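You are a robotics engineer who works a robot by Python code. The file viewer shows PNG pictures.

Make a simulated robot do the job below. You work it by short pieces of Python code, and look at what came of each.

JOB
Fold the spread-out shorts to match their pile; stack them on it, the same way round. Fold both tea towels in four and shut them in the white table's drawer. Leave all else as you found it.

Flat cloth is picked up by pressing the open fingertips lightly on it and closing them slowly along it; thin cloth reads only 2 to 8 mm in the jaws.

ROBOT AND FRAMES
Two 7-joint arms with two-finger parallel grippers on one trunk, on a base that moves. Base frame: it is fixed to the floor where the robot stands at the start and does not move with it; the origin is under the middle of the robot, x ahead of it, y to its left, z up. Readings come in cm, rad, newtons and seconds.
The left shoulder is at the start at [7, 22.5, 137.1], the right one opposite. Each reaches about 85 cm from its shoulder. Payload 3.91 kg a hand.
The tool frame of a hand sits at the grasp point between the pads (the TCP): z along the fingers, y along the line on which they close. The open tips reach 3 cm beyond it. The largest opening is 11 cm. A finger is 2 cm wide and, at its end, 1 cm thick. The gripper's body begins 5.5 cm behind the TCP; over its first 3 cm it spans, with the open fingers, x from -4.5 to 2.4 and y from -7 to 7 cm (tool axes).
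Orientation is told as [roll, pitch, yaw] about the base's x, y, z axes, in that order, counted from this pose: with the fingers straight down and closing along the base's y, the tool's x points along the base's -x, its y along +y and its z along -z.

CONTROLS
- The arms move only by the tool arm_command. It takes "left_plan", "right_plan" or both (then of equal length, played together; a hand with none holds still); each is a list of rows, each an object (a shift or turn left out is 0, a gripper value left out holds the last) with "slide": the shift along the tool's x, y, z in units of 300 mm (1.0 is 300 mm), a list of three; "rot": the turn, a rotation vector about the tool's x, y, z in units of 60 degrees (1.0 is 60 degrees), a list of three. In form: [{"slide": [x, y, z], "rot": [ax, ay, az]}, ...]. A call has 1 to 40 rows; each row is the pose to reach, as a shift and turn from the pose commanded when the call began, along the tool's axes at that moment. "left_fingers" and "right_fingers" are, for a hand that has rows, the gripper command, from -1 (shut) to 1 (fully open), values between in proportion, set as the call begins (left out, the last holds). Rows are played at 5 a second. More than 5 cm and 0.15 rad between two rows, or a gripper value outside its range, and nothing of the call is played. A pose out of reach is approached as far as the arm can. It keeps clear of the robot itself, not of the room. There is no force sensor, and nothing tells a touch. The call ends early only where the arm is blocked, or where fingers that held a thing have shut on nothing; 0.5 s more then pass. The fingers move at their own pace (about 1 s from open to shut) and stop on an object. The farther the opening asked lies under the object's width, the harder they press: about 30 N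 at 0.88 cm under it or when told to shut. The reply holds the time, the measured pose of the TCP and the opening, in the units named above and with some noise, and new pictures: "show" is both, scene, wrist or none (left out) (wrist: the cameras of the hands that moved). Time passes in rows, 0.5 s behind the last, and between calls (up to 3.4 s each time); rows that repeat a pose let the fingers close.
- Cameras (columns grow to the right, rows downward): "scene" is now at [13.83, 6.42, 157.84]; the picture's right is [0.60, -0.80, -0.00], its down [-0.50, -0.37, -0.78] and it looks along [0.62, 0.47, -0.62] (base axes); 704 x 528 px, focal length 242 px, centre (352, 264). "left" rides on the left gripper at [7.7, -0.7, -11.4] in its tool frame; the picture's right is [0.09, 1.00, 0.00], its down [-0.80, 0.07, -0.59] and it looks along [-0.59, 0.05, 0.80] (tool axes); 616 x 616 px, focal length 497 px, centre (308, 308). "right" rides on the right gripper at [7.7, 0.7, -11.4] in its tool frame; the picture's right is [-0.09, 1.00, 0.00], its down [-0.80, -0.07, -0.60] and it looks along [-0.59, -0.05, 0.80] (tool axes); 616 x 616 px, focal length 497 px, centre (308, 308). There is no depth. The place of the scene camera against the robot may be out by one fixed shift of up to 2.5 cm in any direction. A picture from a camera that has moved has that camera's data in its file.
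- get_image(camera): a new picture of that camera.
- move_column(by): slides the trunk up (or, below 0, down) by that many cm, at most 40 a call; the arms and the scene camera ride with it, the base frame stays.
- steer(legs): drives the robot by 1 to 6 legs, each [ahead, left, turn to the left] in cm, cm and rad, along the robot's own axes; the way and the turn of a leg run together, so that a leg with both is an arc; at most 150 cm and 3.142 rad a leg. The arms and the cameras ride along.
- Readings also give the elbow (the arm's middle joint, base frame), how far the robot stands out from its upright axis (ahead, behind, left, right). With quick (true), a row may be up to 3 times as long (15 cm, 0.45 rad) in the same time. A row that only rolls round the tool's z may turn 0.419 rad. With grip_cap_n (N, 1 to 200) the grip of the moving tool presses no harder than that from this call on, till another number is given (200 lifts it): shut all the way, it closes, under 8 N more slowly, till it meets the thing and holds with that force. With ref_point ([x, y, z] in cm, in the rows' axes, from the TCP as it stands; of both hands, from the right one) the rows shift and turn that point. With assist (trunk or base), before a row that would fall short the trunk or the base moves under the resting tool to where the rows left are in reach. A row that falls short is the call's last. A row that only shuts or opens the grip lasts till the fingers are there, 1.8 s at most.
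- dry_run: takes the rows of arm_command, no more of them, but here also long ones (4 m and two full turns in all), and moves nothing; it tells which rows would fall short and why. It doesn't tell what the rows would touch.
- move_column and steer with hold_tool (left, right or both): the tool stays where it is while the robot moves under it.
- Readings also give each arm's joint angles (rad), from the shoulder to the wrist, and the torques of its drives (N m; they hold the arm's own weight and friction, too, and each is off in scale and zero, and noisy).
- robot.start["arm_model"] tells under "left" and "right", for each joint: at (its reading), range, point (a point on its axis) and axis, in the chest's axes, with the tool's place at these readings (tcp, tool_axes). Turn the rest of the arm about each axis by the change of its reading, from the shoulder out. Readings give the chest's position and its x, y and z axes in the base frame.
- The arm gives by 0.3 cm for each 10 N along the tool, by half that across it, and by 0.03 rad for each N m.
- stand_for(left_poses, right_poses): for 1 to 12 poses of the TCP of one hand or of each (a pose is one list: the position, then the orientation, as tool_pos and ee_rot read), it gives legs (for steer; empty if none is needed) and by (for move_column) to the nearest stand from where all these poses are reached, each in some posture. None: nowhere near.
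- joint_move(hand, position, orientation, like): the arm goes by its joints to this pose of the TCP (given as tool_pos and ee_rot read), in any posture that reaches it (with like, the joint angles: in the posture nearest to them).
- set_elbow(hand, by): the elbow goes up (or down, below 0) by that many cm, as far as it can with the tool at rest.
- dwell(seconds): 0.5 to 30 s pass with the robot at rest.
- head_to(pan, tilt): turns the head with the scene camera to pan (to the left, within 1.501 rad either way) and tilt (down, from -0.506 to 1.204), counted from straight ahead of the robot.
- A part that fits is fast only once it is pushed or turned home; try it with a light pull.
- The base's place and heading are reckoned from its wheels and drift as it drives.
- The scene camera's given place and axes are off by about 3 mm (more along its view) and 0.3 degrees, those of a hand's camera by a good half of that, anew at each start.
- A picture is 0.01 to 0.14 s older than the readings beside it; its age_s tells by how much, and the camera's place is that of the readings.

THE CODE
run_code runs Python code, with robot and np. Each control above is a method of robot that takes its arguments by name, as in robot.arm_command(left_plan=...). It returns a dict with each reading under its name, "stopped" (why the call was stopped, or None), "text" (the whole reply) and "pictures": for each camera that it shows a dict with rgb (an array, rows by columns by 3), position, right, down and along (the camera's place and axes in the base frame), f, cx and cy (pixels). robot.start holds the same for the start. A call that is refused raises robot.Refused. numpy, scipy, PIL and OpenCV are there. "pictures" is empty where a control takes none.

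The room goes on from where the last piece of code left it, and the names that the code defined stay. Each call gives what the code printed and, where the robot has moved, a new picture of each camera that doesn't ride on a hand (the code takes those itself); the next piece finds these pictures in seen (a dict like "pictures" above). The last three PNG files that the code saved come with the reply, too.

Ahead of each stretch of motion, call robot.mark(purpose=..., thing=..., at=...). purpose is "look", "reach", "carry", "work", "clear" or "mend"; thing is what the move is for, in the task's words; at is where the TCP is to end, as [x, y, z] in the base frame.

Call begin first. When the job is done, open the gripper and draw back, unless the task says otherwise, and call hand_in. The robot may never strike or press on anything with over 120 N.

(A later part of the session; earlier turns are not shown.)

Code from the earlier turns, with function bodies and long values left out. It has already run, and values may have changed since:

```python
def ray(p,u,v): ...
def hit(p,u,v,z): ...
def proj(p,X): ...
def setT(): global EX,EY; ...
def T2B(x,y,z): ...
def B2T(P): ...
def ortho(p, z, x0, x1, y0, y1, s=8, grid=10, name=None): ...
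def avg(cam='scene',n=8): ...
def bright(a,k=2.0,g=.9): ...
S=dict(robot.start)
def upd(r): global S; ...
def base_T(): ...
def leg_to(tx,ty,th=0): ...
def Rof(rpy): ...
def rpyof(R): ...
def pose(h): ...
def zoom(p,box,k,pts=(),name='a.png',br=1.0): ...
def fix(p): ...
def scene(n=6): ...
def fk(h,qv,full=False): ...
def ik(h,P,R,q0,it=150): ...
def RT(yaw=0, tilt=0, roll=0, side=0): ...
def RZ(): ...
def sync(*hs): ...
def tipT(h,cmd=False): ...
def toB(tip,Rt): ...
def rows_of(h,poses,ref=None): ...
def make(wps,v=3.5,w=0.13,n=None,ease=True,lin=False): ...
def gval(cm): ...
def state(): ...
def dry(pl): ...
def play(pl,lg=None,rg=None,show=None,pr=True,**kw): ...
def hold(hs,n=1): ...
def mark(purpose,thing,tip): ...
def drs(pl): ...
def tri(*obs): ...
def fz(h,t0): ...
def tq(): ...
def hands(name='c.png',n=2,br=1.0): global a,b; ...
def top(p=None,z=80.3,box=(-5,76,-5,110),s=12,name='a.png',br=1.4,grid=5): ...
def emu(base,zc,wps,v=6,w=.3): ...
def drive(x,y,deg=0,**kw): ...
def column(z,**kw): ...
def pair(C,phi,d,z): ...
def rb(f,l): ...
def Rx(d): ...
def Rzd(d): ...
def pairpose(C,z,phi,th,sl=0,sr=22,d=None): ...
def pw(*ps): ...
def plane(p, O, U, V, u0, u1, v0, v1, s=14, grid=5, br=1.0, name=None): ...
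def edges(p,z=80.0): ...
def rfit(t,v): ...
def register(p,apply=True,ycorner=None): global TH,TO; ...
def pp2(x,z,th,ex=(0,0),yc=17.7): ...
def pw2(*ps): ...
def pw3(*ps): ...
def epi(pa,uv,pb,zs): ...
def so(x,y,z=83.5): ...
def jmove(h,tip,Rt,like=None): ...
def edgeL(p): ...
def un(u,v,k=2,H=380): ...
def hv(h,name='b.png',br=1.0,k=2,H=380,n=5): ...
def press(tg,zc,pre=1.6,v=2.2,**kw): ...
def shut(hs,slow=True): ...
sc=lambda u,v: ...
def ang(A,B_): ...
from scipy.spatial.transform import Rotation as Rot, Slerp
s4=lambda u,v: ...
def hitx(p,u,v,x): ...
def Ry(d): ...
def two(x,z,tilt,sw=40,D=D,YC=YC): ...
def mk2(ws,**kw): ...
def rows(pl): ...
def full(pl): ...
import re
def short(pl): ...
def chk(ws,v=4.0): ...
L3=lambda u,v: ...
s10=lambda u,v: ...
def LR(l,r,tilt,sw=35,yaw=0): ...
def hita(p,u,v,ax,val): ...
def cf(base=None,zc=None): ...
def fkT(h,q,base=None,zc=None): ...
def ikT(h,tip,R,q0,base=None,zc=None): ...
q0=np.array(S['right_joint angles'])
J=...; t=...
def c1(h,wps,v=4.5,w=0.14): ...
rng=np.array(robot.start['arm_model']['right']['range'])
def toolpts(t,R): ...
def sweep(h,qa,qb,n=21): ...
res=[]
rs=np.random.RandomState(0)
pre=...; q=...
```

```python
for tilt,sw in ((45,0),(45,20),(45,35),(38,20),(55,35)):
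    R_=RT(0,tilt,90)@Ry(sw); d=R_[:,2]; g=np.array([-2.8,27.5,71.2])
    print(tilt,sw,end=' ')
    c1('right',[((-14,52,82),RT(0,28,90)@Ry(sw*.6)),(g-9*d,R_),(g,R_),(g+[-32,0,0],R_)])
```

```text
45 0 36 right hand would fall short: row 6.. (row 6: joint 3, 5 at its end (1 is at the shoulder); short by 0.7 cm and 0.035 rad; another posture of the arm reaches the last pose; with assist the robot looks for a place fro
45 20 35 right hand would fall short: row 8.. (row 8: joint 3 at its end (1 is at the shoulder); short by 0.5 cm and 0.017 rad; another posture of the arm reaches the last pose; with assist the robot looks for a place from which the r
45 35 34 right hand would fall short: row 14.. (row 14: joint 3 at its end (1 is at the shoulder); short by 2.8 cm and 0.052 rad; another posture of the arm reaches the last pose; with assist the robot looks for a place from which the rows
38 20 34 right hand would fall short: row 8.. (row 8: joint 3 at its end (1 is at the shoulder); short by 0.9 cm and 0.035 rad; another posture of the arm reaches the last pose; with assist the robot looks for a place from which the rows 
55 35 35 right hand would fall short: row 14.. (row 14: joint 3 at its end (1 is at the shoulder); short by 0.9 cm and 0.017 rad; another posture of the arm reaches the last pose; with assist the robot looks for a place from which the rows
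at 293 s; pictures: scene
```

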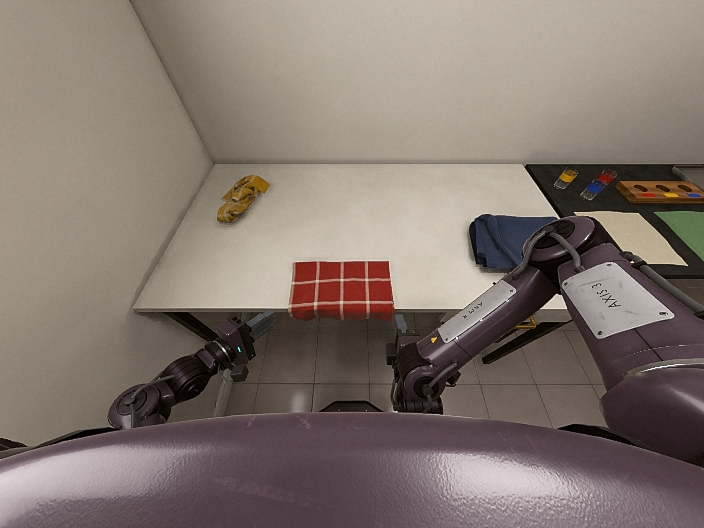

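```python
def track(h,q,wps,base=None,zc=None,n=6):
    t,R,_=fkT(h,q,base,zc); out=[]; rg=np.array(robot.start['arm_model'][h]['range']); m=9; emax=0
    for t2,R2 in wps:
        sl=Slerp([0,1],Rot.from_matrix([R,R2]))
        for s in np.linspace(0,1,n+1)[1:]:
            q,e=ikT(h,t+(np.array(t2)-t)*s,sl(s).as_matrix(),q,base,zc); emax=max(emax,e)
            m=min(m,np.min(np.minimum(q-rg[:,0],rg[:,1]-q)))
        t,R=np.array(t2,float),R2; out.append(q)
    return out,m,emax
res=[]
for sw in (20,35):
  for tilt in (40,50):
      R_=RT(0,tilt,90)@Ry(sw); g=np.array([-2.8,27.5,71.2]); pre=g-11*R_[:,2]+[-2,0,0]
      for k in range(10):
        seed=np.array([rs.uniform(-.8,.6),rs.uniform(0.1,1.2),rs.uniform(-1.5,.3),1.5,0,-0.3,rs.uniform(-1,1)])
        q,e=ikT('right',pre,R_,seed)
        if e<0.05 and np.all(q>rng[:,0]+.15) and np.all(q<rng[:,1]-.15):
            o,m,em=track('right',q,[(g,R_),(g+[-32,0,0],R_)])
            res.append((sweep('right',q0,q),sw,tilt,q,pre,m,em,o))
res.sort(key=lambda r:r[0][0])
for r in res[:30]: print(np.round(r[0],1),r[1:3],np.round(r[3],2),np.round(fkT('right',r[3])[2][3]),round(r[5],2),round(r[6],2),np.round(r[7][-1],2))
```

```text
[11.3  8.5 20.5 72.8] (35, 40) [ 0.26  1.3  -1.61  1.9   0.93 -1.09 -0.58] [-34.  29. 118.] 0.05 0.01 [-0.17  1.12 -1.87  1.47  1.41 -0.83 -0.37]
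[11.9  8.6 20.1 72.6] (35, 40) [ 0.17  1.29 -1.51  1.89  0.94 -1.08 -0.61] [-35.  29. 118.] 0.07 0.01 [-0.25  1.13 -1.76  1.48  1.39 -0.8  -0.39]
[12.4  8.6 19.7 72.4] (35, 40) [ 0.08  1.28 -1.4   1.89  0.94 -1.07 -0.64] [-36.  30. 118.] 0.09 0.01 [-0.34  1.13 -1.65  1.48  1.37 -0.76 -0.42]
[13.4  8.6 18.9 72. ] (35, 40) [-0.14  1.25 -1.15  1.89  0.95 -1.03 -0.73] [-37.  30. 117.] 0.15 0.01 [-0.54  1.12 -1.37  1.5   1.32 -0.67 -0.47]
[13.7  8.5 18.6 71.9] (35, 40) [-0.2   1.23 -1.08  1.89  0.95 -1.02 -0.75] [-38.  30. 116.] 0.16 0.01 [-0.6   1.11 -1.28  1.5   1.3  -0.64 -0.49]
[14.5  7.9 17.5 72. ] (35, 40) [-0.47  1.12 -0.74  1.89  0.94 -0.94 -0.91] [-42.  31. 115.] 0.27 0.01 [-0.88  1.02 -0.86  1.53  1.2  -0.5  -0.6 ]
[14.5  7.8 17.4 72. ] (35, 40) [-0.49  1.11 -0.71  1.89  0.94 -0.94 -0.92] [-42.  31. 114.] 0.25 0.01 [-0.9   1.01 -0.83  1.53  1.19 -0.48 -0.61]
[14.8  7.1 16.9 72.3] (35, 40) [-0.59  1.01 -0.55  1.9   0.92 -0.88 -1.02] [-45.  33. 113.] 0.14 0.01 [-1.01  0.93 -0.63  1.55  1.11 -0.39 -0.68]
[14.9  8.6 20.7 71. ] (20, 40) [ 0.11  1.57 -1.45  1.96  0.58 -0.68 -0.22] [-36.  28. 126.] 0.21 0.0 [-0.31  1.25 -1.74  1.48  1.26 -0.48 -0.21]
[15.2  6.8 16.7 72.7] (35, 40) [-0.63  0.96 -0.48  1.9   0.9  -0.86 -1.07] [-46.  34. 112.] 0.09 0.01 [-1.06  0.88 -0.54  1.56  1.07 -0.35 -0.72]
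[15.4  8.7 18.8 69.8] (35, 50) [-0.13  1.13 -1.28  1.76  1.24 -0.86 -0.78] [-38.  31. 114.] 0.08 0.0 [-0.73  0.95 -1.08  1.34  1.37 -0.44 -0.46]
[15.7  8.7 18.5 69.8] (35, 50) [-0.19  1.12 -1.21  1.76  1.23 -0.84 -0.8 ] [-39.  31. 113.] 0.1 0.0 [-0.76  0.93 -1.02  1.35  1.35 -0.41 -0.48]
[15.9  8.7 20.1 70.6] (20, 40) [-0.09  1.58 -1.26  1.96  0.58 -0.68 -0.22] [-36.  28. 126.] 0.25 0.0 [-0.48  1.25 -1.52  1.49  1.22 -0.43 -0.24]
[16.   8.7 18.2 69.8] (35, 50) [-0.26  1.1  -1.11  1.76  1.21 -0.82 -0.83] [-40.  32. 113.] 0.04 0.0 [-0.62  0.98 -1.26  1.33  1.43 -0.52 -0.42]
[16.1  8.7 20.  70.5] (20, 40) [-0.12  1.58 -1.22  1.96  0.58 -0.68 -0.22] [-36.  28. 126.] 0.26 0.0 [-0.51  1.25 -1.48  1.49  1.21 -0.42 -0.25]
[16.3  8.5 17.9 69.9] (35, 50) [-0.34  1.08 -1.01  1.77  1.19 -0.79 -0.86] [-41.  32. 113.] 0.07 0.0 [-0.69  0.96 -1.14  1.34  1.39 -0.47 -0.45]
[16.4  8.4 17.8 69.9] (35, 50) [-0.37  1.06 -0.96  1.77  1.18 -0.77 -0.87] [-41.  32. 113.] 0.09 0.0 [-0.72  0.95 -1.08  1.34  1.38 -0.44 -0.46]
[16.5  8.3 17.7 70. ] (35, 50) [-0.4   1.06 -0.93  1.77  1.17 -0.76 -0.88] [-42.  32. 113.] 0.1 0.0 [-0.74  0.94 -1.05  1.35  1.36 -0.42 -0.47]
[16.6  8.1 17.5 70.1] (35, 50) [-0.43  1.04 -0.88  1.77  1.16 -0.75 -0.9 ] [-42.  33. 112.] 0.12 0.0 [-0.78  0.93 -0.99  1.35  1.35 -0.4  -0.49]
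[16.7  7.7 17.2 70.3] (35, 50) [-0.5   1.   -0.77  1.78  1.13 -0.71 -0.94] [-44.  33. 112.] 0.17 0.0 [-0.85  0.89 -0.86  1.37  1.3  -0.33 -0.52]
[17.2  8.8 19.2 70.2] (20, 40) [-0.36  1.58 -0.98  1.96  0.58 -0.68 -0.22] [-36.  28. 126.] 0.31 0.01 [-0.72  1.23 -1.2   1.5   1.15 -0.35 -0.29]
[17.6  8.8 18.9 70.1] (20, 40) [-0.46  1.58 -0.89  1.96  0.58 -0.68 -0.21] [-36.  28. 126.] 0.34 0.01 [-0.81  1.22 -1.08  1.51  1.13 -0.32 -0.32]
[18.1  8.8 18.5 69.9] (20, 40) [-0.57  1.58 -0.78  1.96  0.58 -0.68 -0.21] [-36.  28. 126.] 0.25 0.01 [-0.9   1.19 -0.95  1.52  1.1  -0.29 -0.34]
[18.8  8.8 18.9 67.9] (20, 50) [-0.31  1.41 -1.17  1.82  0.94 -0.56 -0.38] [-38.  28. 122.] 0.12 0.0 [-0.64  1.08 -1.32  1.29  1.35 -0.29 -0.22]
[19.   6.3 16.3 71.8] (35, 50) [-0.69  0.8  -0.44  1.8   0.99 -0.57 -1.09] [-49.  37. 110.] 0.12 0.01 [-1.04  0.72 -0.46  1.42  1.11 -0.11 -0.67]
[19.4  8.8 18.4 67.8] (20, 50) [-0.45  1.4  -1.02  1.82  0.93 -0.55 -0.39] [-39.  28. 121.] 0.17 0.0 [-0.74  1.07 -1.16  1.3   1.3  -0.22 -0.26]
[19.4  8.8 17.6 69.6] (20, 40) [-0.9   1.58 -0.45  1.96  0.58 -0.68 -0.21] [-36.  28. 126.] 0.08 0.01 [-1.06  1.13 -0.71  1.53  1.02 -0.22 -0.41]
[19.7  8.8 17.4 69.5] (20, 40) [-0.99  1.59 -0.37  1.96  0.58 -0.68 -0.21] [-36.  28. 126.] 0.09 0.01 [-1.07  1.13 -0.71  1.53  1.02 -0.22 -0.41]
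[20.3  8.8 15.7 68. ] (20, 50) [-0.97  1.21 -0.33  1.84  0.77 -0.43 -0.56] [-45.  30. 120.] 0.05 0.01 [-1.1   0.88 -0.5   1.38  1.03  0.07 -0.46]
[20.4  8.8 17.  67.7] (20, 50) [-0.77  1.33 -0.63  1.83  0.87 -0.5  -0.46] [-41.  29. 121.] 0.17 0.01 [-0.98  0.98 -0.76  1.35  1.16 -0.05 -0.37]
at 293 s; pictures: none, as the robot has not moved
```

```python
RH=RT(0,40,90)@Ry(35); g=np.array([-2.8,27.5,71.2]); pre=g-11*RH[:,2]+[-2,0,0]
mark('reach','drawer handle',tuple(g))
jmove('right',tuple(pre),RH,[-0.2,1.23,-1.08,1.89,0.95,-1.02,-0.75]); state()
b=avg('right',4); p=scene(4); zoom(b,(0,0,616,400),2,name='r.png',br=1.3); zoom(p,(420,280,580,350),7,name='s.png',br=1.3)
```

```text
left tip [-4.55 99.93 86.05] err [-0.05 -0.07  0.05] z [ 0.75 -0.57 -0.33] y [-0.41  0.   -0.91] gap 1.84 q [-0.55 -0.02  0.53  1.92 -1.14 -0.05  1.79] tq [ 0.47  2.08  1.55  6.94 -0.1   1.12 -0.06]
right tip [-10.61  33.86  78.11] err [0. 0. 0.] z [ 0.52 -0.57 -0.63] y [-0.77  0.   -0.64] gap 1.78 q [-0.22  1.23 -1.07  1.9   0.96 -1.02 -0.77] tq [ 0.87  8.48  3.35  3.7   1.12  0.03 -0.01]
base [-43.73  80.57   0.  ] chest z 127.98 t 297.0
at 297 s; pictures: scene, r.png, s.png
```

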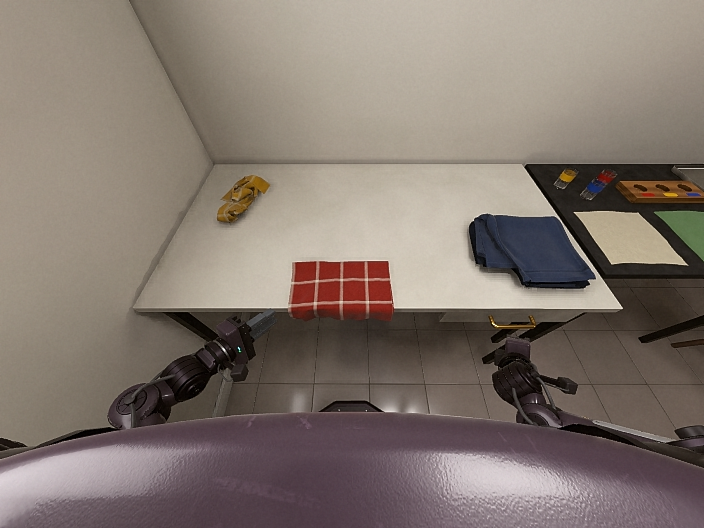

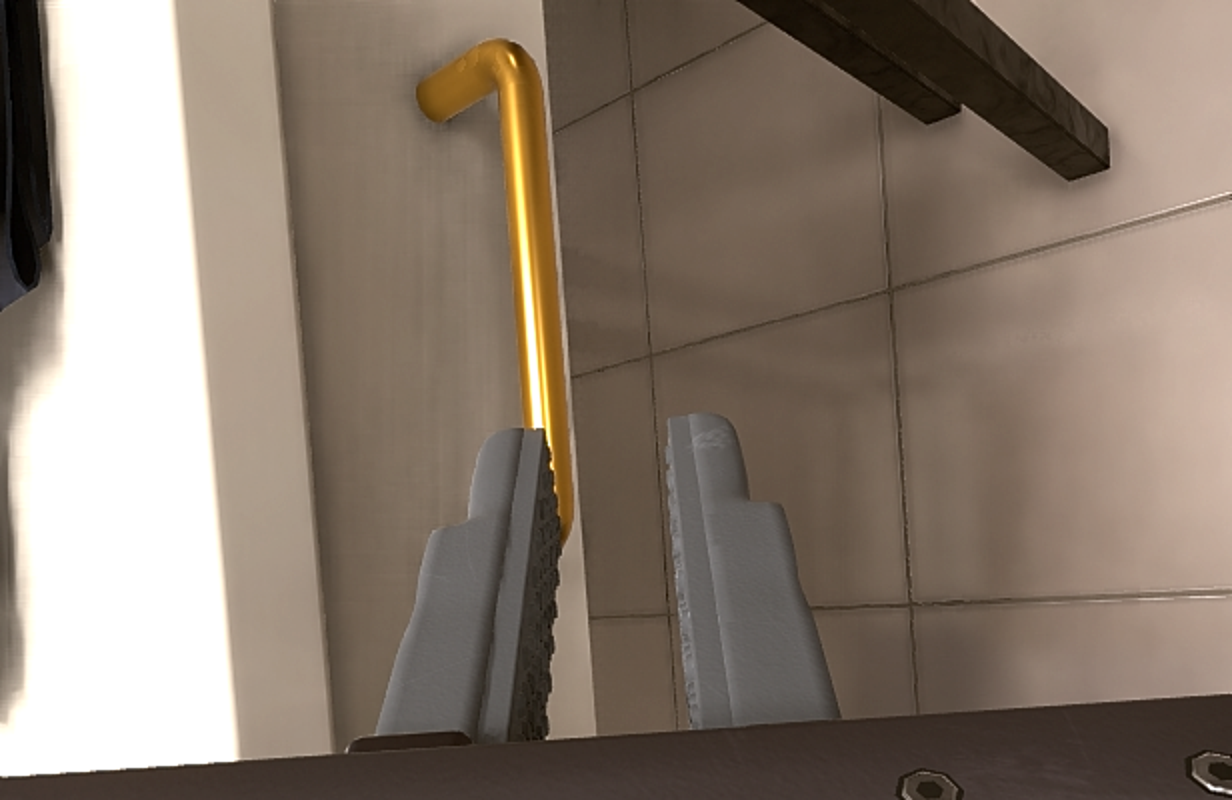

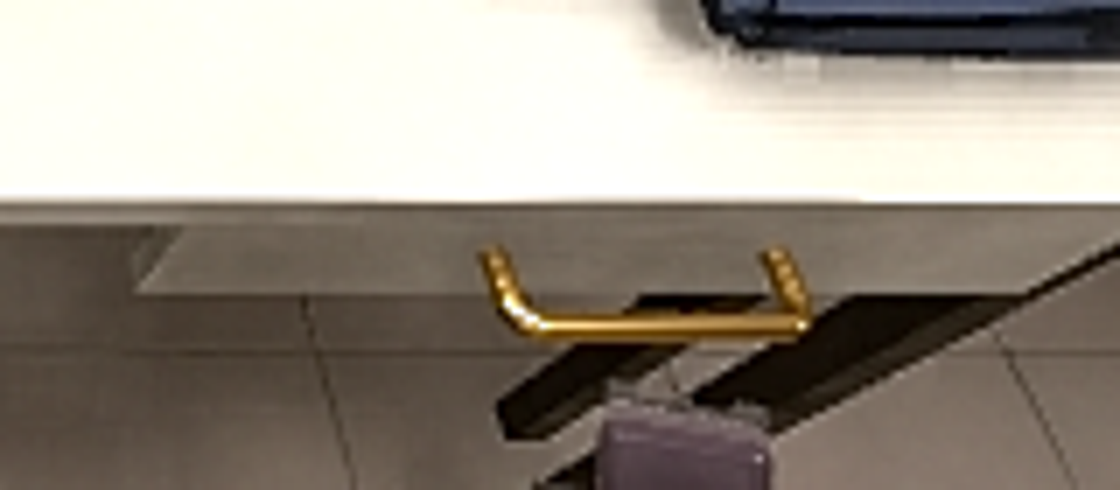

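```python
s7=lambda u,v:(420+u/7,280+v/7); h2=lambda u,v:(u/2,v/2)
print('corner',tri((b,*h2(515,62)),(p,*s7(800,322))))
print('post',tri((b,*h2(432,102)),(p,*s7(772,254))))
for x in (-3,-3.5,-4,-4.5): print(x,np.round(hita(b,*h2(530,250),0,x),2),np.round(hita(p,*s7(660,326),0,x),2),np.round(hita(p,*s7(520,322),0,x),2))
for x in (0,0.5,1): print('front',x,np.round(hita(b,*h2(562,250),0,x),1),np.round(hita(p,*s7(135,294),0,x),1),np.round(hita(p,*s7(1030,294),0,x),1),'table edge',np.round(hita(b,*h2(198,250),0,x),1),np.round(hita(b,*h2(295,250),0,x),1))
print(np.round(hita(b,*h2(510,250),0,-3.8),2),np.round(hita(b,*h2(553,250),0,-3.8),2))
```

```text
corner (array([-1.73, 21.4 , 70.98]), [array([1.5, 2.7]), array([ 0.5, -0.1])])
post (array([ 1.42, 21.46, 71.36]), [array([2.2, 3.9]), array([ 0.8, -0.2])])
-3 [-3.   26.96 72.28] [-3.   29.89 73.68] [-3.   36.22 74.13]
-3.5 [-3.5  27.2  72.76] [-3.5  30.79 74.97] [-3.5  37.   75.42]
-4 [-4.   27.44 73.24] [-4.   31.69 76.27] [-4.   37.79 76.71]
-4.5 [-4.5  27.68 73.72] [-4.5  32.59 77.57] [-4.5  38.58 78.  ]
front 0 [ 0.  25.3 68. ] [ 0.  51.1 69.9] [ 0.   9.5 69.9] table edge [ 0.  27.6 79.6] [ 0.  27.1 77.2]
front 0.5 [ 0.5 25.  67.5] [ 0.5 50.6 68.6] [ 0.5  8.3 68.7] table edge [ 0.5 27.4 79.4] [ 0.5 26.9 76.9]
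front 1 [ 1.  24.8 67. ] [ 1.  50.1 67.4] [ 1.   7.2 67.5] table edge [ 1.  27.2 79.1] [ 1.  26.7 76.6]
[-3.8  27.48 73.71] [-3.8  27.19 72.25]
at 297 s; pictures: none, as the robot has not moved
```

```python
bar=np.array([-1.85,27.8,71.0])
for tilt,sw in ((55,25),(60,25),(60,35),(68,30),(75,35)):
    R_=RT(0,tilt,90)@Ry(sw); d=R_[:,2]; dp=RT(0,tilt,90)[:,2]; g=bar+1.1*dp
    P=toolpts(g,R_); print(tilt,sw,np.round(P[1:5,0].max(),1),end=' ')
    c1('right',[(g-6*d,R_),(g,R_),(g+[-34,0,0],R_)])
```

```text
55 25 -1.7 23 every row is in reach
60 25 -2.4 24 every row is in reach
60 35 -1.2 23 every row is in reach
68 30 -2.9 26 every row is in reach
75 35 -3.2 27 every row is in reach
at 297 s; pictures: scene
```

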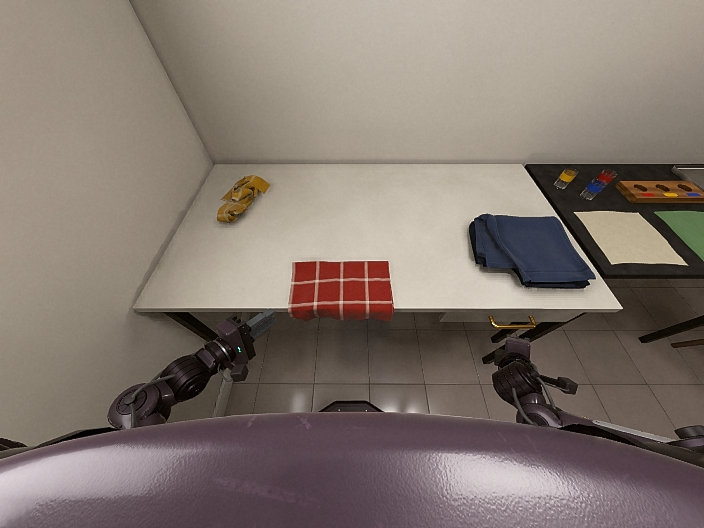

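```python
RH=RT(0,68,90)@Ry(28); d=RH[:,2]; g=bar+1.1*RT(0,68,90)[:,2]
pl=make({'right':[(g-5*d,RH),(g,RH)]},v=1.6); t=drs(pl); print(t)
if t.startswith('every'):
    T0=tq() if callable(tq) else None
    play(pl,rg=3.0)
    b=avg('right',4); zoom(b,(0,0,616,400),2,name='r.png',br=1.3)
```

```text
every row is in reach
left tip [-4.55 99.93 86.05] err [-0.05 -0.07  0.05] z [ 0.75 -0.57 -0.33] y [-0.41  0.   -0.91] gap 1.84 q [-0.56 -0.02  0.53  1.92 -1.14 -0.05  1.79] tq [ 0.49  1.8   1.22  7.05 -0.08  1.12 -0.09]
right tip [-0.77 27.73 70.62] err [ 0.06 -0.07  0.04] z [ 0.82 -0.47 -0.33] y [-0.37 -0.   -0.93] gap 2.98 q [-0.04  0.82 -1.06  1.06  0.97 -0.33 -0.37] tq [1.49 9.24 3.63 1.37 1.59 0.05 0.  ]
base [-43.73  80.57   0.  ] chest z 127.98 t 299.6
at 300 s; pictures: scene, r.png
```

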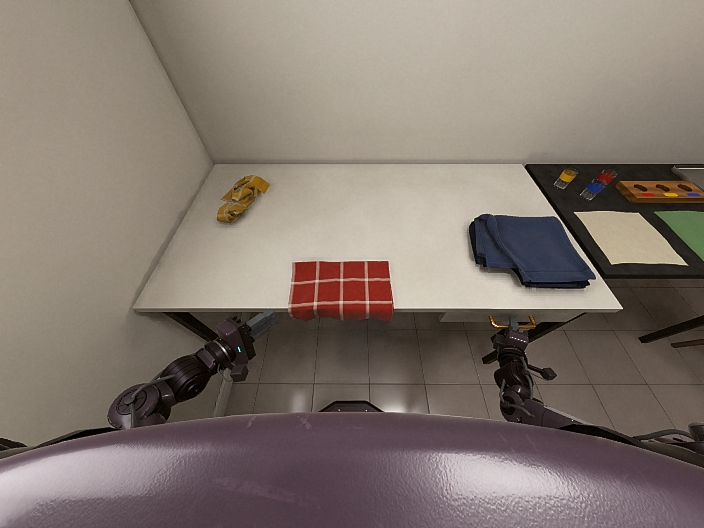

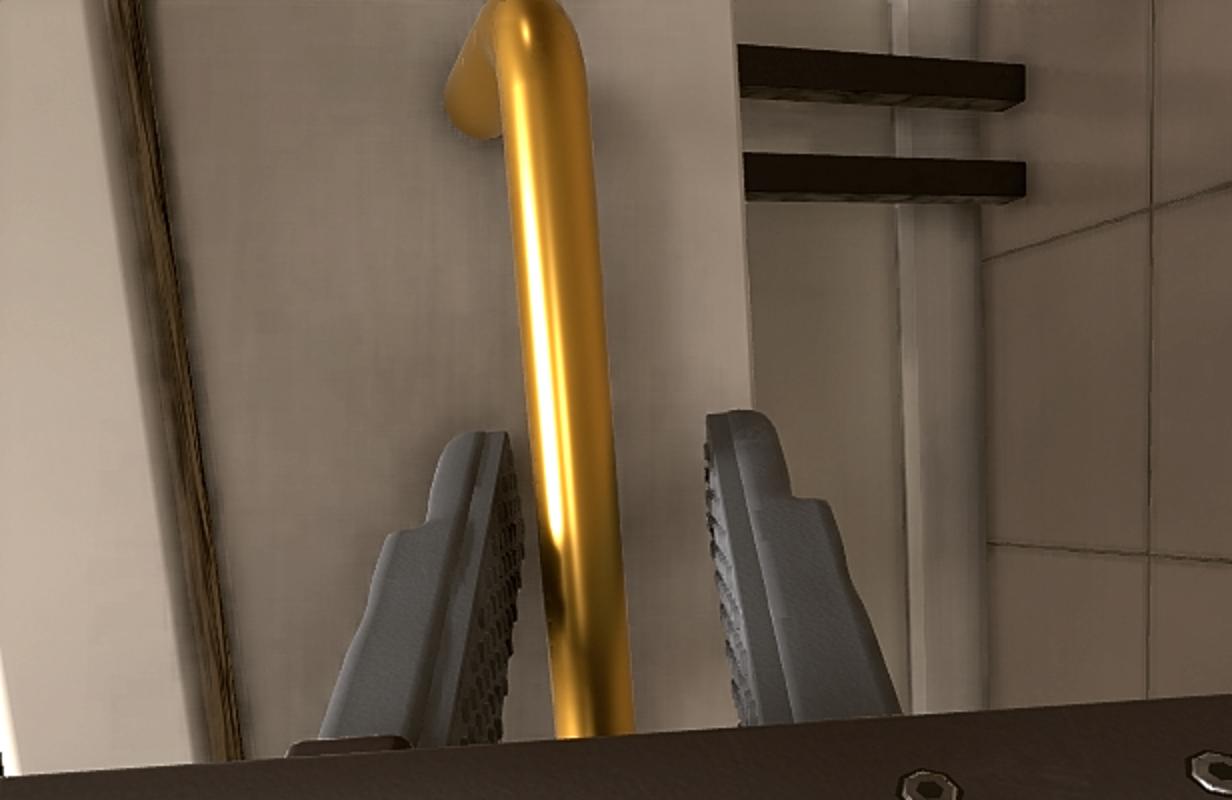

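```python
for x in (-1.4,-1.8,-2.2): print(np.round(hita(b,*h2(575,450),0,x),2), 69.4-0.96*x)
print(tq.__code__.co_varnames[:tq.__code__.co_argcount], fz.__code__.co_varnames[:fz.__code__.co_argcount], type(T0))
def force(h,tq0):
    q=np.array(S[h+'_joint angles']); o,Rz_=cf(); r=fk(h,q,full=True)
    P=r[0]; Jv=np.array([np.cross(r[3][i],P-r[2][i]) for i in range(7)])/100
    dt=np.array(S[h+'_joint torques'])-tq0
    return Rz_@np.linalg.lstsq(Jv,dt,rcond=None)[0]
g2=g+np.array([0.15,0,0.42])
mark('work','drawer: pull it open',tuple(g2+[-33,0,0]))
play(make({'right':[(g2,RH)]},n=2),pr=False)
play(hold(('right',),3),rg=0,grip_cap_n=60)
tq0=np.array(S['right_joint torques'])
```

```text
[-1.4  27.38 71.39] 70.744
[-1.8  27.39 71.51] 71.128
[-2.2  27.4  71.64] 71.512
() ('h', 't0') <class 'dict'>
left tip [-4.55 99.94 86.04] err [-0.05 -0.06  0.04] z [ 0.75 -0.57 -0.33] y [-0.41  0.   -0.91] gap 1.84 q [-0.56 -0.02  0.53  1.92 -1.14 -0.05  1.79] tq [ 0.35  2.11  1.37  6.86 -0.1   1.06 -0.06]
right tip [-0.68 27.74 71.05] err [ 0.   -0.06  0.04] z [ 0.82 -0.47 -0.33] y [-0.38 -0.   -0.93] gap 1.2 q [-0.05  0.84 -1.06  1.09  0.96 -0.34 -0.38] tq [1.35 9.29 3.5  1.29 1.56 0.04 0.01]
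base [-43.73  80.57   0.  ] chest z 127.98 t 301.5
at 302 s; pictures: scene
```

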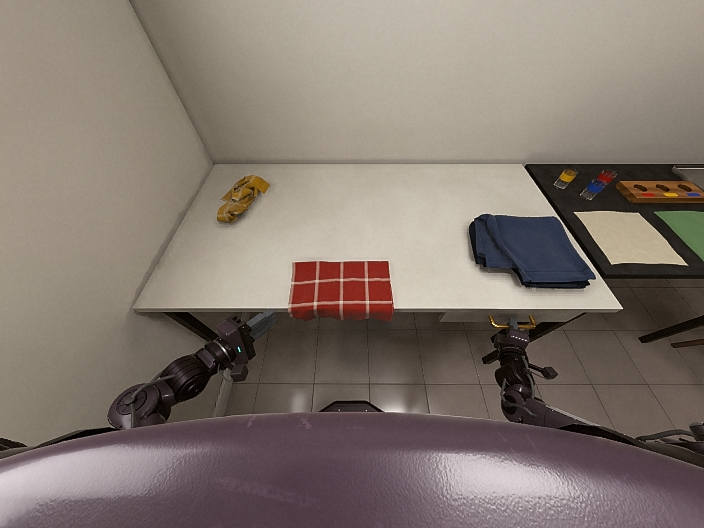

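```python
pl=make({'right':[(g2+[-20,0,0],RH)]},v=1.8); t=drs(pl); print(t)
if t.startswith('every'):
    play(pl); print(S['stopped'])
    p=scene(4); zoom(p,(400,280,640,400),5,name='s.png',br=1.4)
```

```text
every row is in reach
left tip [-4.52 99.99 86.01] err [-0.02 -0.01  0.01] z [ 0.75 -0.57 -0.33] y [-0.41  0.   -0.91] gap 1.84 q [-0.55 -0.02  0.53  1.92 -1.14 -0.05  1.79] tq [ 1.31  2.81  1.01  7.   -0.04  1.09 -0.07]
right tip [-20.06  27.89  71.05] err [0.62 0.09 0.05] z [ 0.82 -0.46 -0.33] y [-0.37 -0.   -0.93] gap 1.2 q [-0.48  0.84 -1.02  1.14  1.31 -0.2  -0.33] tq [-7.75  8.81 -0.27 -1.96  1.38 -1.79 -0.02]
base [-43.73  80.57   0.  ] chest z 128.08 t 304.7
None
at 305 s; pictures: scene, s.png
```

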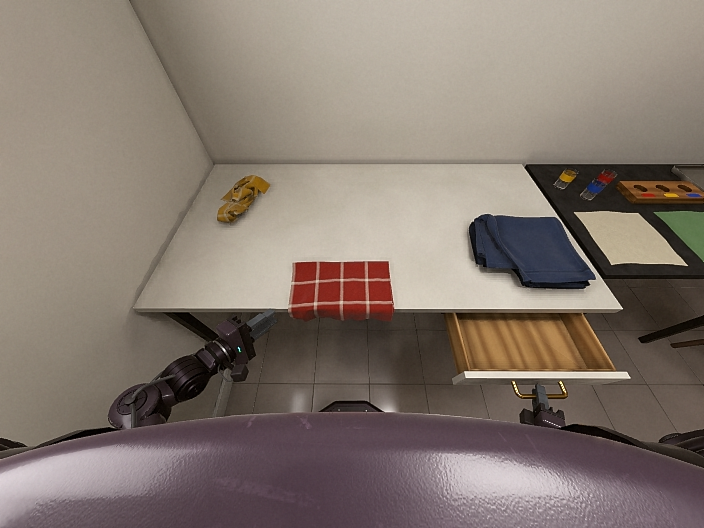

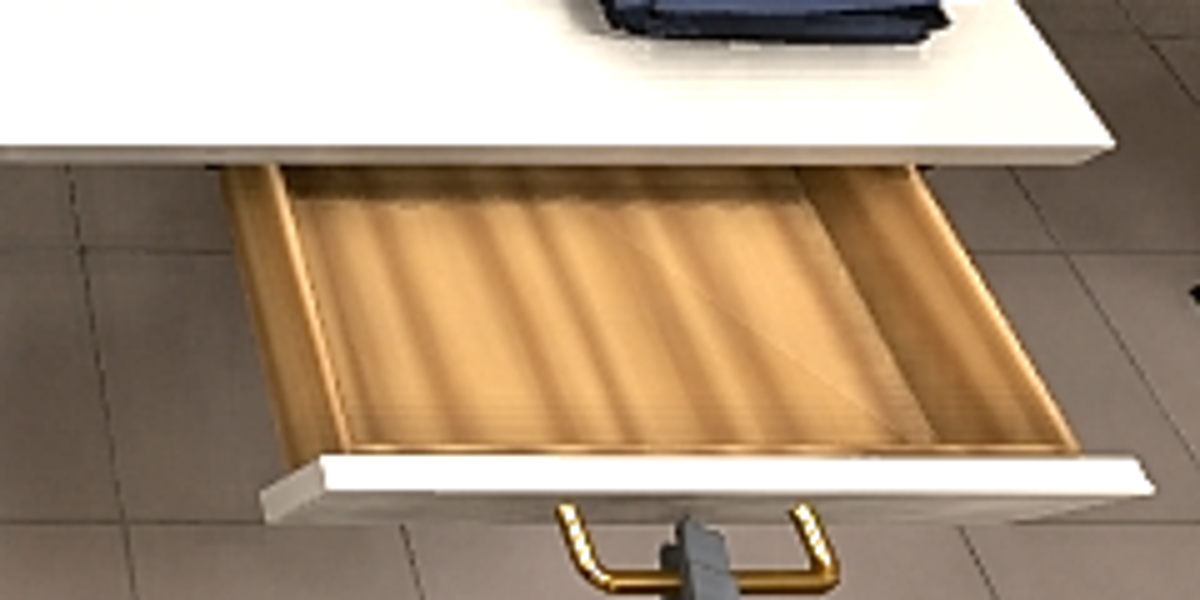

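```python
pl=make({'right':[(g2+[-25,0,0],RH)]},v=0.9); t=drs(pl); print(t)
if t.startswith('every'):
    play(pl,rg=0,grip_cap_n=30); print(S['stopped'])
    e=tipT('right')[0]-(g2+[-25,0,0])
    if S['stopped'] is None and e[0]<0.85 and S['right_finger_gap']>1.0:
        pl=make({'right':[(g2+[-30,0,0],RH)]},v=0.9); t=drs(pl); print(t)
        if t.startswith('every'): play(pl); print(S['stopped'])
    p=scene(4); zoom(p,(400,280,680,440),4,name='s.png',br=1.4); b=avg('right',4); zoom(b,(0,0,616,400),2,name='r.png',br=1.3)
```

```text
every row is in reach
left tip [-4.51 99.99 86.01] err [-0.01 -0.01  0.01] z [ 0.75 -0.57 -0.33] y [-0.41  0.   -0.91] gap 1.84 q [-0.55 -0.02  0.53  1.92 -1.14 -0.05  1.79] tq [ 0.99  2.67  1.51  7.09 -0.11  1.1  -0.05]
right tip [-25.05  27.92  71.05] err [0.63 0.12 0.05] z [ 0.83 -0.46 -0.33] y [-0.37 -0.   -0.93] gap 1.2 q [-0.67  0.74 -0.78  1.12  1.29 -0.01 -0.36] tq [-9.36  6.12  0.4  -2.64  1.57 -1.74 -0.04]
base [-43.73  80.57   0.  ] chest z 128.0 t 306.4
None
every row is in reach
left tip [ -4.51 100.03  86.01] err [-0.01  0.03  0.01] z [ 0.75 -0.57 -0.33] y [-0.41 -0.   -0.91] gap 1.84 q [-0.55 -0.02  0.53  1.92 -1.14 -0.05  1.79] tq [ 0.67  2.11  1.51  6.98 -0.09  1.09 -0.05]
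right tip [-30.04  27.95  71.05] err [0.64 0.15 0.05] z [ 0.83 -0.46 -0.33] y [-0.37 -0.   -0.93] gap 1.2 q [-0.8   0.62 -0.58  1.07  1.26  0.2  -0.36] tq [-10.8    5.74   1.32  -3.93   1.46  -2.03  -0.05]
base [-43.73  80.57   0.  ] chest z 128.02 t 308.2
None
at 308 s; pictures: scene, s.png, r.png
```

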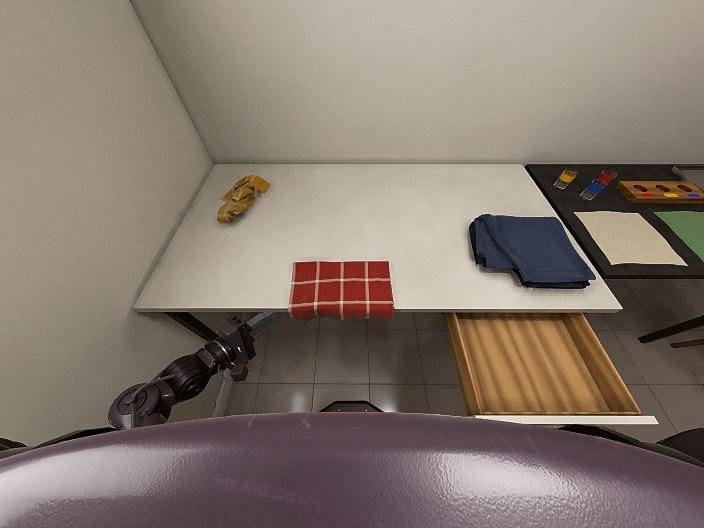

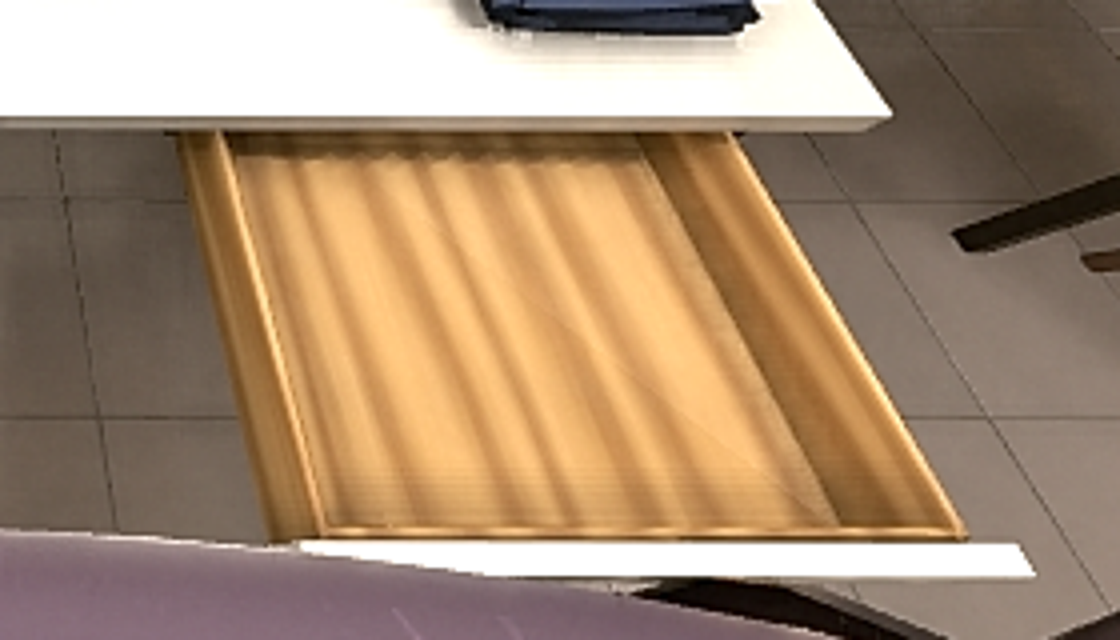

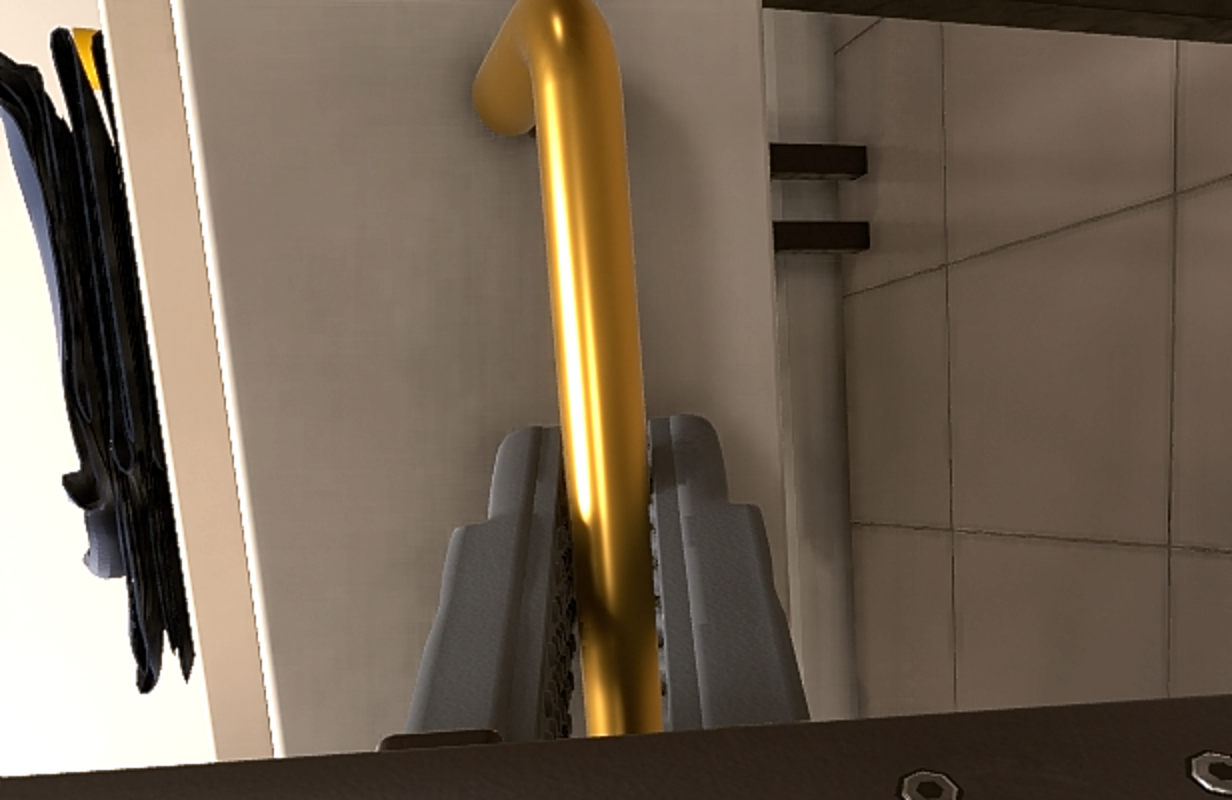

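```python
s4=lambda u,v:(400+u/4,280+v/4)
for nm,uv in [('panel top back R',(1018,545)),('panel top front R',(1035,574)),('panel top back L',(300,542))]:
    print(nm,[np.round(hita(p,*s4(*uv),2,z),1) for z in (76,76.5)])
for nm,uv in [('R wall top near',(960,532)),('R wall top far',(730,133)),('L wall top near',(322,528)),('L wall top far',(220,133))]:
    print(nm,[np.round(hita(p,*s4(*uv),2,z),1) for z in (74,75,76)])
for nm,uv in [('floor R near',(840,525)),('floor R far',(636,133)),('seam1',(815,505)),('seam2',(555,310)),('L outer bottom',(272,538))]:
    print(nm,[np.round(hita(p,*s4(*uv),2,z),1) for z in (67,68,69)])
print(np.round(hita(b,*h2(215,300),0,-28.1),1),np.round(hita(b,*h2(770,300),0,-28.1),1))
```

```text
panel top back R [array([-26.3,   6.3,  76. ]), array([-26.3,   6.9,  76.5])]
panel top front R [array([-27.8,   6.4,  76. ]), array([-27.8,   6.9,  76.5])]
panel top back L [array([-26.2,  49.8,  76. ]), array([-26.3,  50. ,  76.5])]
R wall top near [array([-25.5,   7.4,  74. ]), array([-25.6,   8.4,  75. ]), array([-25.7,   9.4,  76. ])]
R wall top far [array([ 1.3,  6.9, 74. ]), array([ 0.9,  7.9, 75. ]), array([ 0.4,  9. , 76. ])]
L wall top near [array([-25.3,  47.3,  74. ]), array([-25.4,  47.8,  75. ]), array([-25.5,  48.2,  76. ])]
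L wall top far [array([ 1.3, 47.1, 74. ]), array([ 0.8, 47.6, 75. ]), array([ 0.4, 48.1, 76. ])]
floor R near [array([-24.6,   8.3,  67. ]), array([-24.7,   9.2,  68. ]), array([-24.8,  10.1,  69. ])]
floor R far [array([ 4.5,  7.9, 67. ]), array([ 4. ,  8.8, 68. ]), array([ 3.6,  9.7, 69. ])]
seam1 [array([-23.4,   9.3,  67. ]), array([-23.5,  10.2,  68. ]), array([-23.6,  11.1,  69. ])]
seam2 [array([-10.3,  21.5,  67. ]), array([-10.6,  22.3,  68. ]), array([-10.8,  23. ,  69. ])]
L outer bottom [array([-25.4,  47.7,  67. ]), array([-25.5,  48.1,  68. ]), array([-25.6,  48.5,  69. ])]
[-28.1  24.8  76.8] [-28.1  25.   67. ]
at 308 s; pictures: none, as the robot has not moved
```

```python
for dx in (32,34,36):
    tgt=g2+[-dx,0,0]
    pl=make({'right':[(tgt,RH)]},v=0.8); t=drs(pl)
    if not t.startswith('every'): print(t); break
    play(pl,pr=False); e=tipT('right')[0]-tgt
    print(dx,np.round(e,2),S['right_finger_gap'],S['stopped'],S['right_joint torques'],S['right_joint angles'])
    if S['stopped'] or e[0]>0.85 or S['right_finger_gap']<1.0: break
p=scene(4); b=avg('right',4); zoom(b,(0,0,616,400),2,name='r.png',br=1.3)
```

```text
32 [0.67 0.17 0.05] 1.2 None [-11.05, 5.67, 1.57, -3.98, 1.44, -2.04, -0.04] [-0.813, 0.595, -0.572, 1.026, 1.285, 0.23, -0.332]
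34 [1.   0.18 0.05] 1.2 None [-13.1, 3.94, 1.01, -5.78, 1.28, -2.4, -0.02] [-0.845, 0.543, -0.494, 0.998, 1.267, 0.316, -0.33]
at 311 s; pictures: scene, r.png
```

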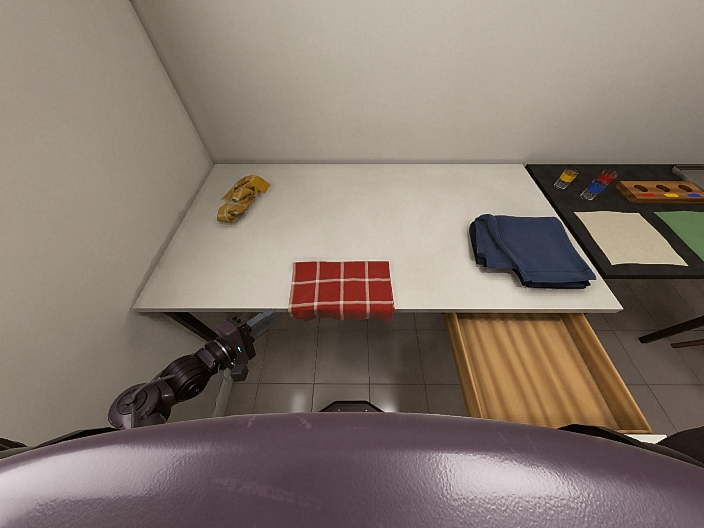

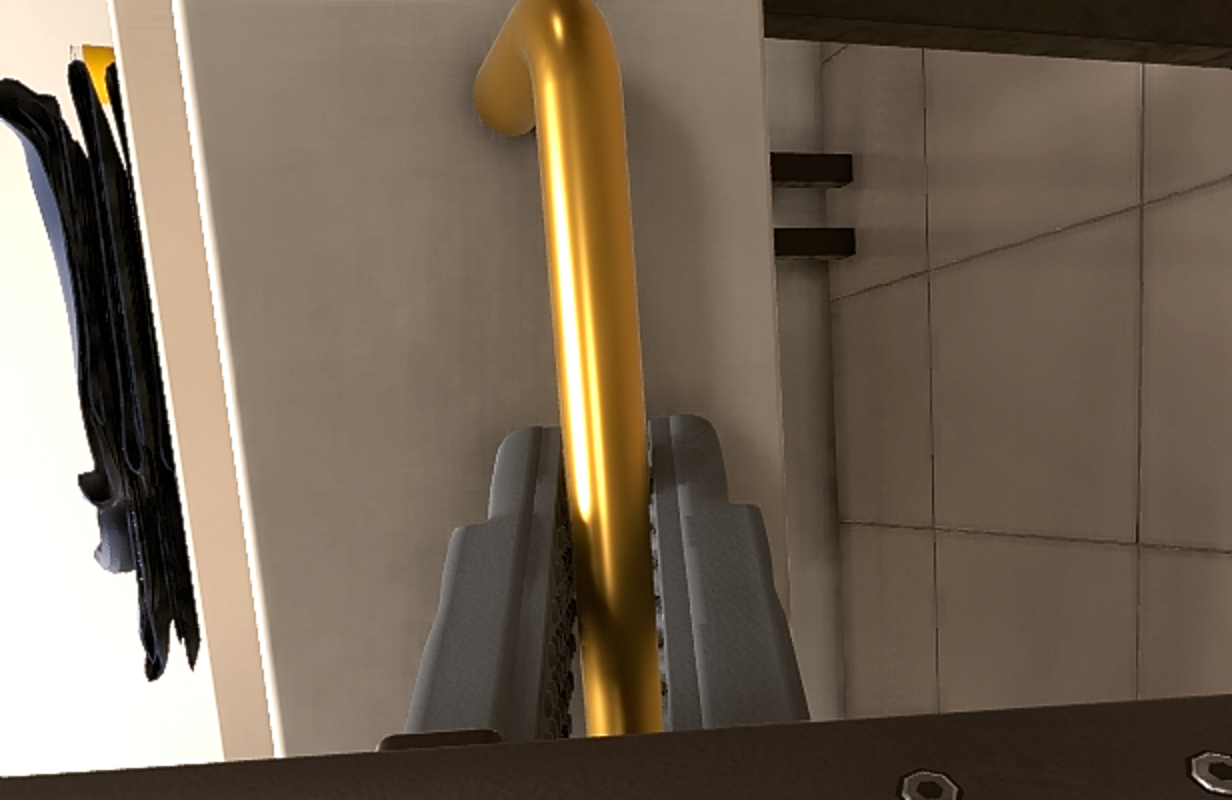

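```python
gt=tipT('right')[0].copy(); print(gt)
mark('clear','drawer handle',tuple(gt-5*RH[:,2]))
play(make({'right':[(gt,RH)]},n=2),rg=3.4,pr=False)
pl=make({'right':[(gt-4.5*RH[:,2],RH),(gt-4.5*RH[:,2]+[-1,2,8],RT(0,60,90)@Ry(20))]},v=2.6); t=drs(pl); print(t)
if t.startswith('every'): play(pl)
YM=82.7
RS=RT(30,90,90); RP=RT(0,20,0)
pl=make({'right':[((-30,42,89),RT(5,55,90)),((-16,64,87),RT(22,72,90)),((-8,YM-2.3,78.5),RS)],
         'left':[((0,97,90),RT(-15,50,55)),((9,89,90),RT(-5,32,22)),((14.5,YM,86),RP)]},v=4.0)
print(len(pl['left']),drs(pl))
```

```text
[-33.68  27.98  71.06]
right hand would fall short: row 6 (row 6: joint 1, 5 at its end (1 is at the shoulder); short by 1.8 cm and 0.035 rad; the last pose is in reach with the trunk moved by 5.0 cm; with assist the robot looks for a place from which the rows are in reach)
22 right hand would fall short: row 5, 6, 7, 8, 9, 10, 11, 12, 13, 14, 15, 16, 17, 18, 19, 20, 21, 22 (row 5: the arm would meet the robot's body; short by 1.3 cm and 0.035 rad; another posture of the arm reaches the last pose; with assist the robot looks for a place from which the rows are in reach)
at 312 s; pictures: scene
```

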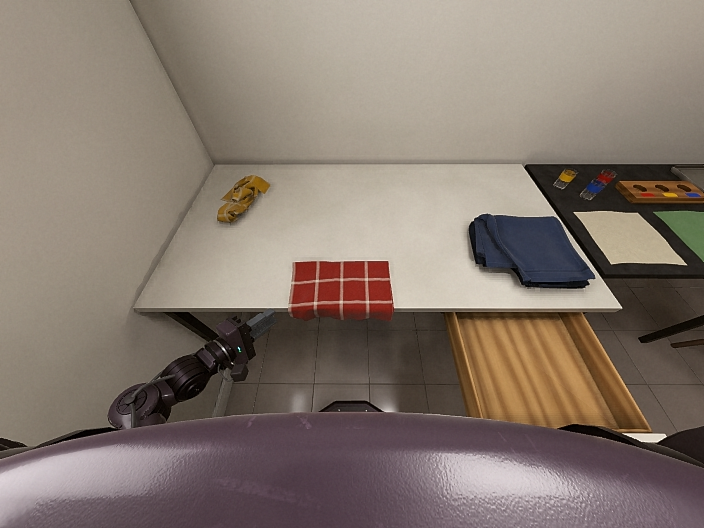

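```python
w0=(gt-4.2*RH[:,2],RH)
for nm,ws in {
 'a':[w0,((-37.5,29,80),RT(0,35,90)@Ry(15)),((-26,38,87),RT(5,35,90)),((-14,60,86),RT(22,60,90)),((-8,YM-2.3,78.5),RS)],
 'b':[w0,((-37.5,27,80),RT(0,30,90)@Ry(10)),((-22,34,86),RT(5,35,90)),((-10,58,86),RT(25,60,90)),((-8,YM-2.3,78.5),RS)],
 'c':[w0,((-37.5,28,80),RT(0,40,90)@Ry(25)),((-22,36,86),RT(5,45,90)@Ry(10)),((-10,58,85),RT(25,65,90)),((-8,YM-2.3,78.5),RS)],
 }.items():
    print(nm,end=' '); c1('right',ws)
c1('left',[((0,97,90),RT(-15,50,55)),((9,89,90),RT(-5,32,22)),((14.5,YM,86),RP)])
```

```text
a 25 every row is in reach
b 27 every row is in reach
c 25 every row is in reach
15 every row is in reach
at 312 s; pictures: scene
```

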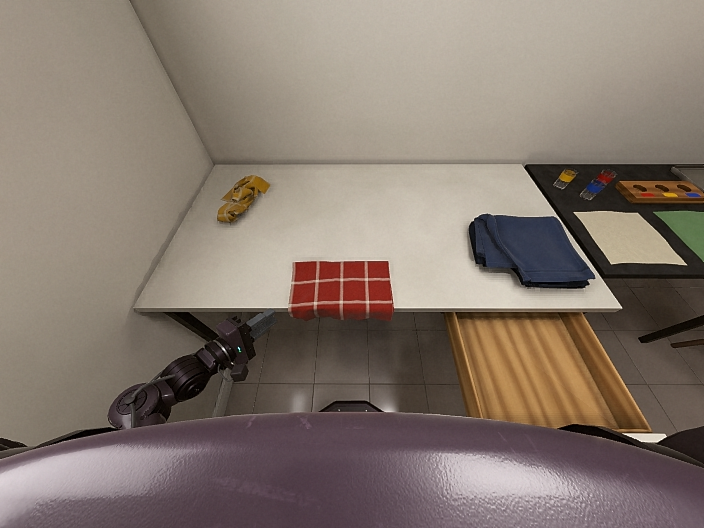

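```python
pl=make({'right':[(gt-5*RH[:,2],RH),((-38.5,29.5,80),RT(0,35,90)@Ry(15))]},v=3.0); t=drs(pl); print(t)
if t.startswith('every'):
    play(pl,pr=False)
    pl=make({'right':[((-26,38,87),RT(5,35,90)),((-14,60,86),RT(22,60,90)),((-8,YM-2.3,78.2),RS)],
         'left':[((0,97,90),RT(-15,50,55)),((9,89,90),RT(-5,32,22)),((14.0,YM,85),RP)]},v=4.0)
    t=drs(pl); print(t)
    if t.startswith('every'):
        mark('reach','red tea towel: both ends of its middle line',(-8,YM-2.3,78.2))
        play(pl,lg=3.6,rg=7.4)
        a=avg('left',4); b=avg('right',4); p=scene(4)
        zoom(a,(0,0,616,400),2,name='l.png'); zoom(b,(0,0,616,400),2,name='r.png',br=1.3); ortho(p,80.4,-15,35,55,110,s=16,grid=5,name='o.png')
```

```text
every row is in reach
every row is in reach
left tip [13.98 82.83 85.05] err [-0.02  0.13  0.05] z [ 0.34 -0.   -0.94] y [-0.  1. -0.] gap 3.62 q [ 0.36 -0.01 -0.54  1.46 -0.   -1.47  0.55] tq [13.   -4.7   1.77  7.7   0.23  0.4  -0.07]
right tip [-8.04 80.31 78.04] err [-0.04 -0.09 -0.16] z [0.87 0.5  0.  ] y [ 0. -0. -1.] gap 7.4 q [-0.24  0.4  -1.08  1.39  0.71  0.54 -1.2 ] tq [-0.91 -0.09  0.1   6.64  0.72  0.85 -0.01]
base [-43.73  80.57   0.  ] chest z 128.01 t 319.7
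at 320 s; pictures: scene, l.png, r.png, o.png
```

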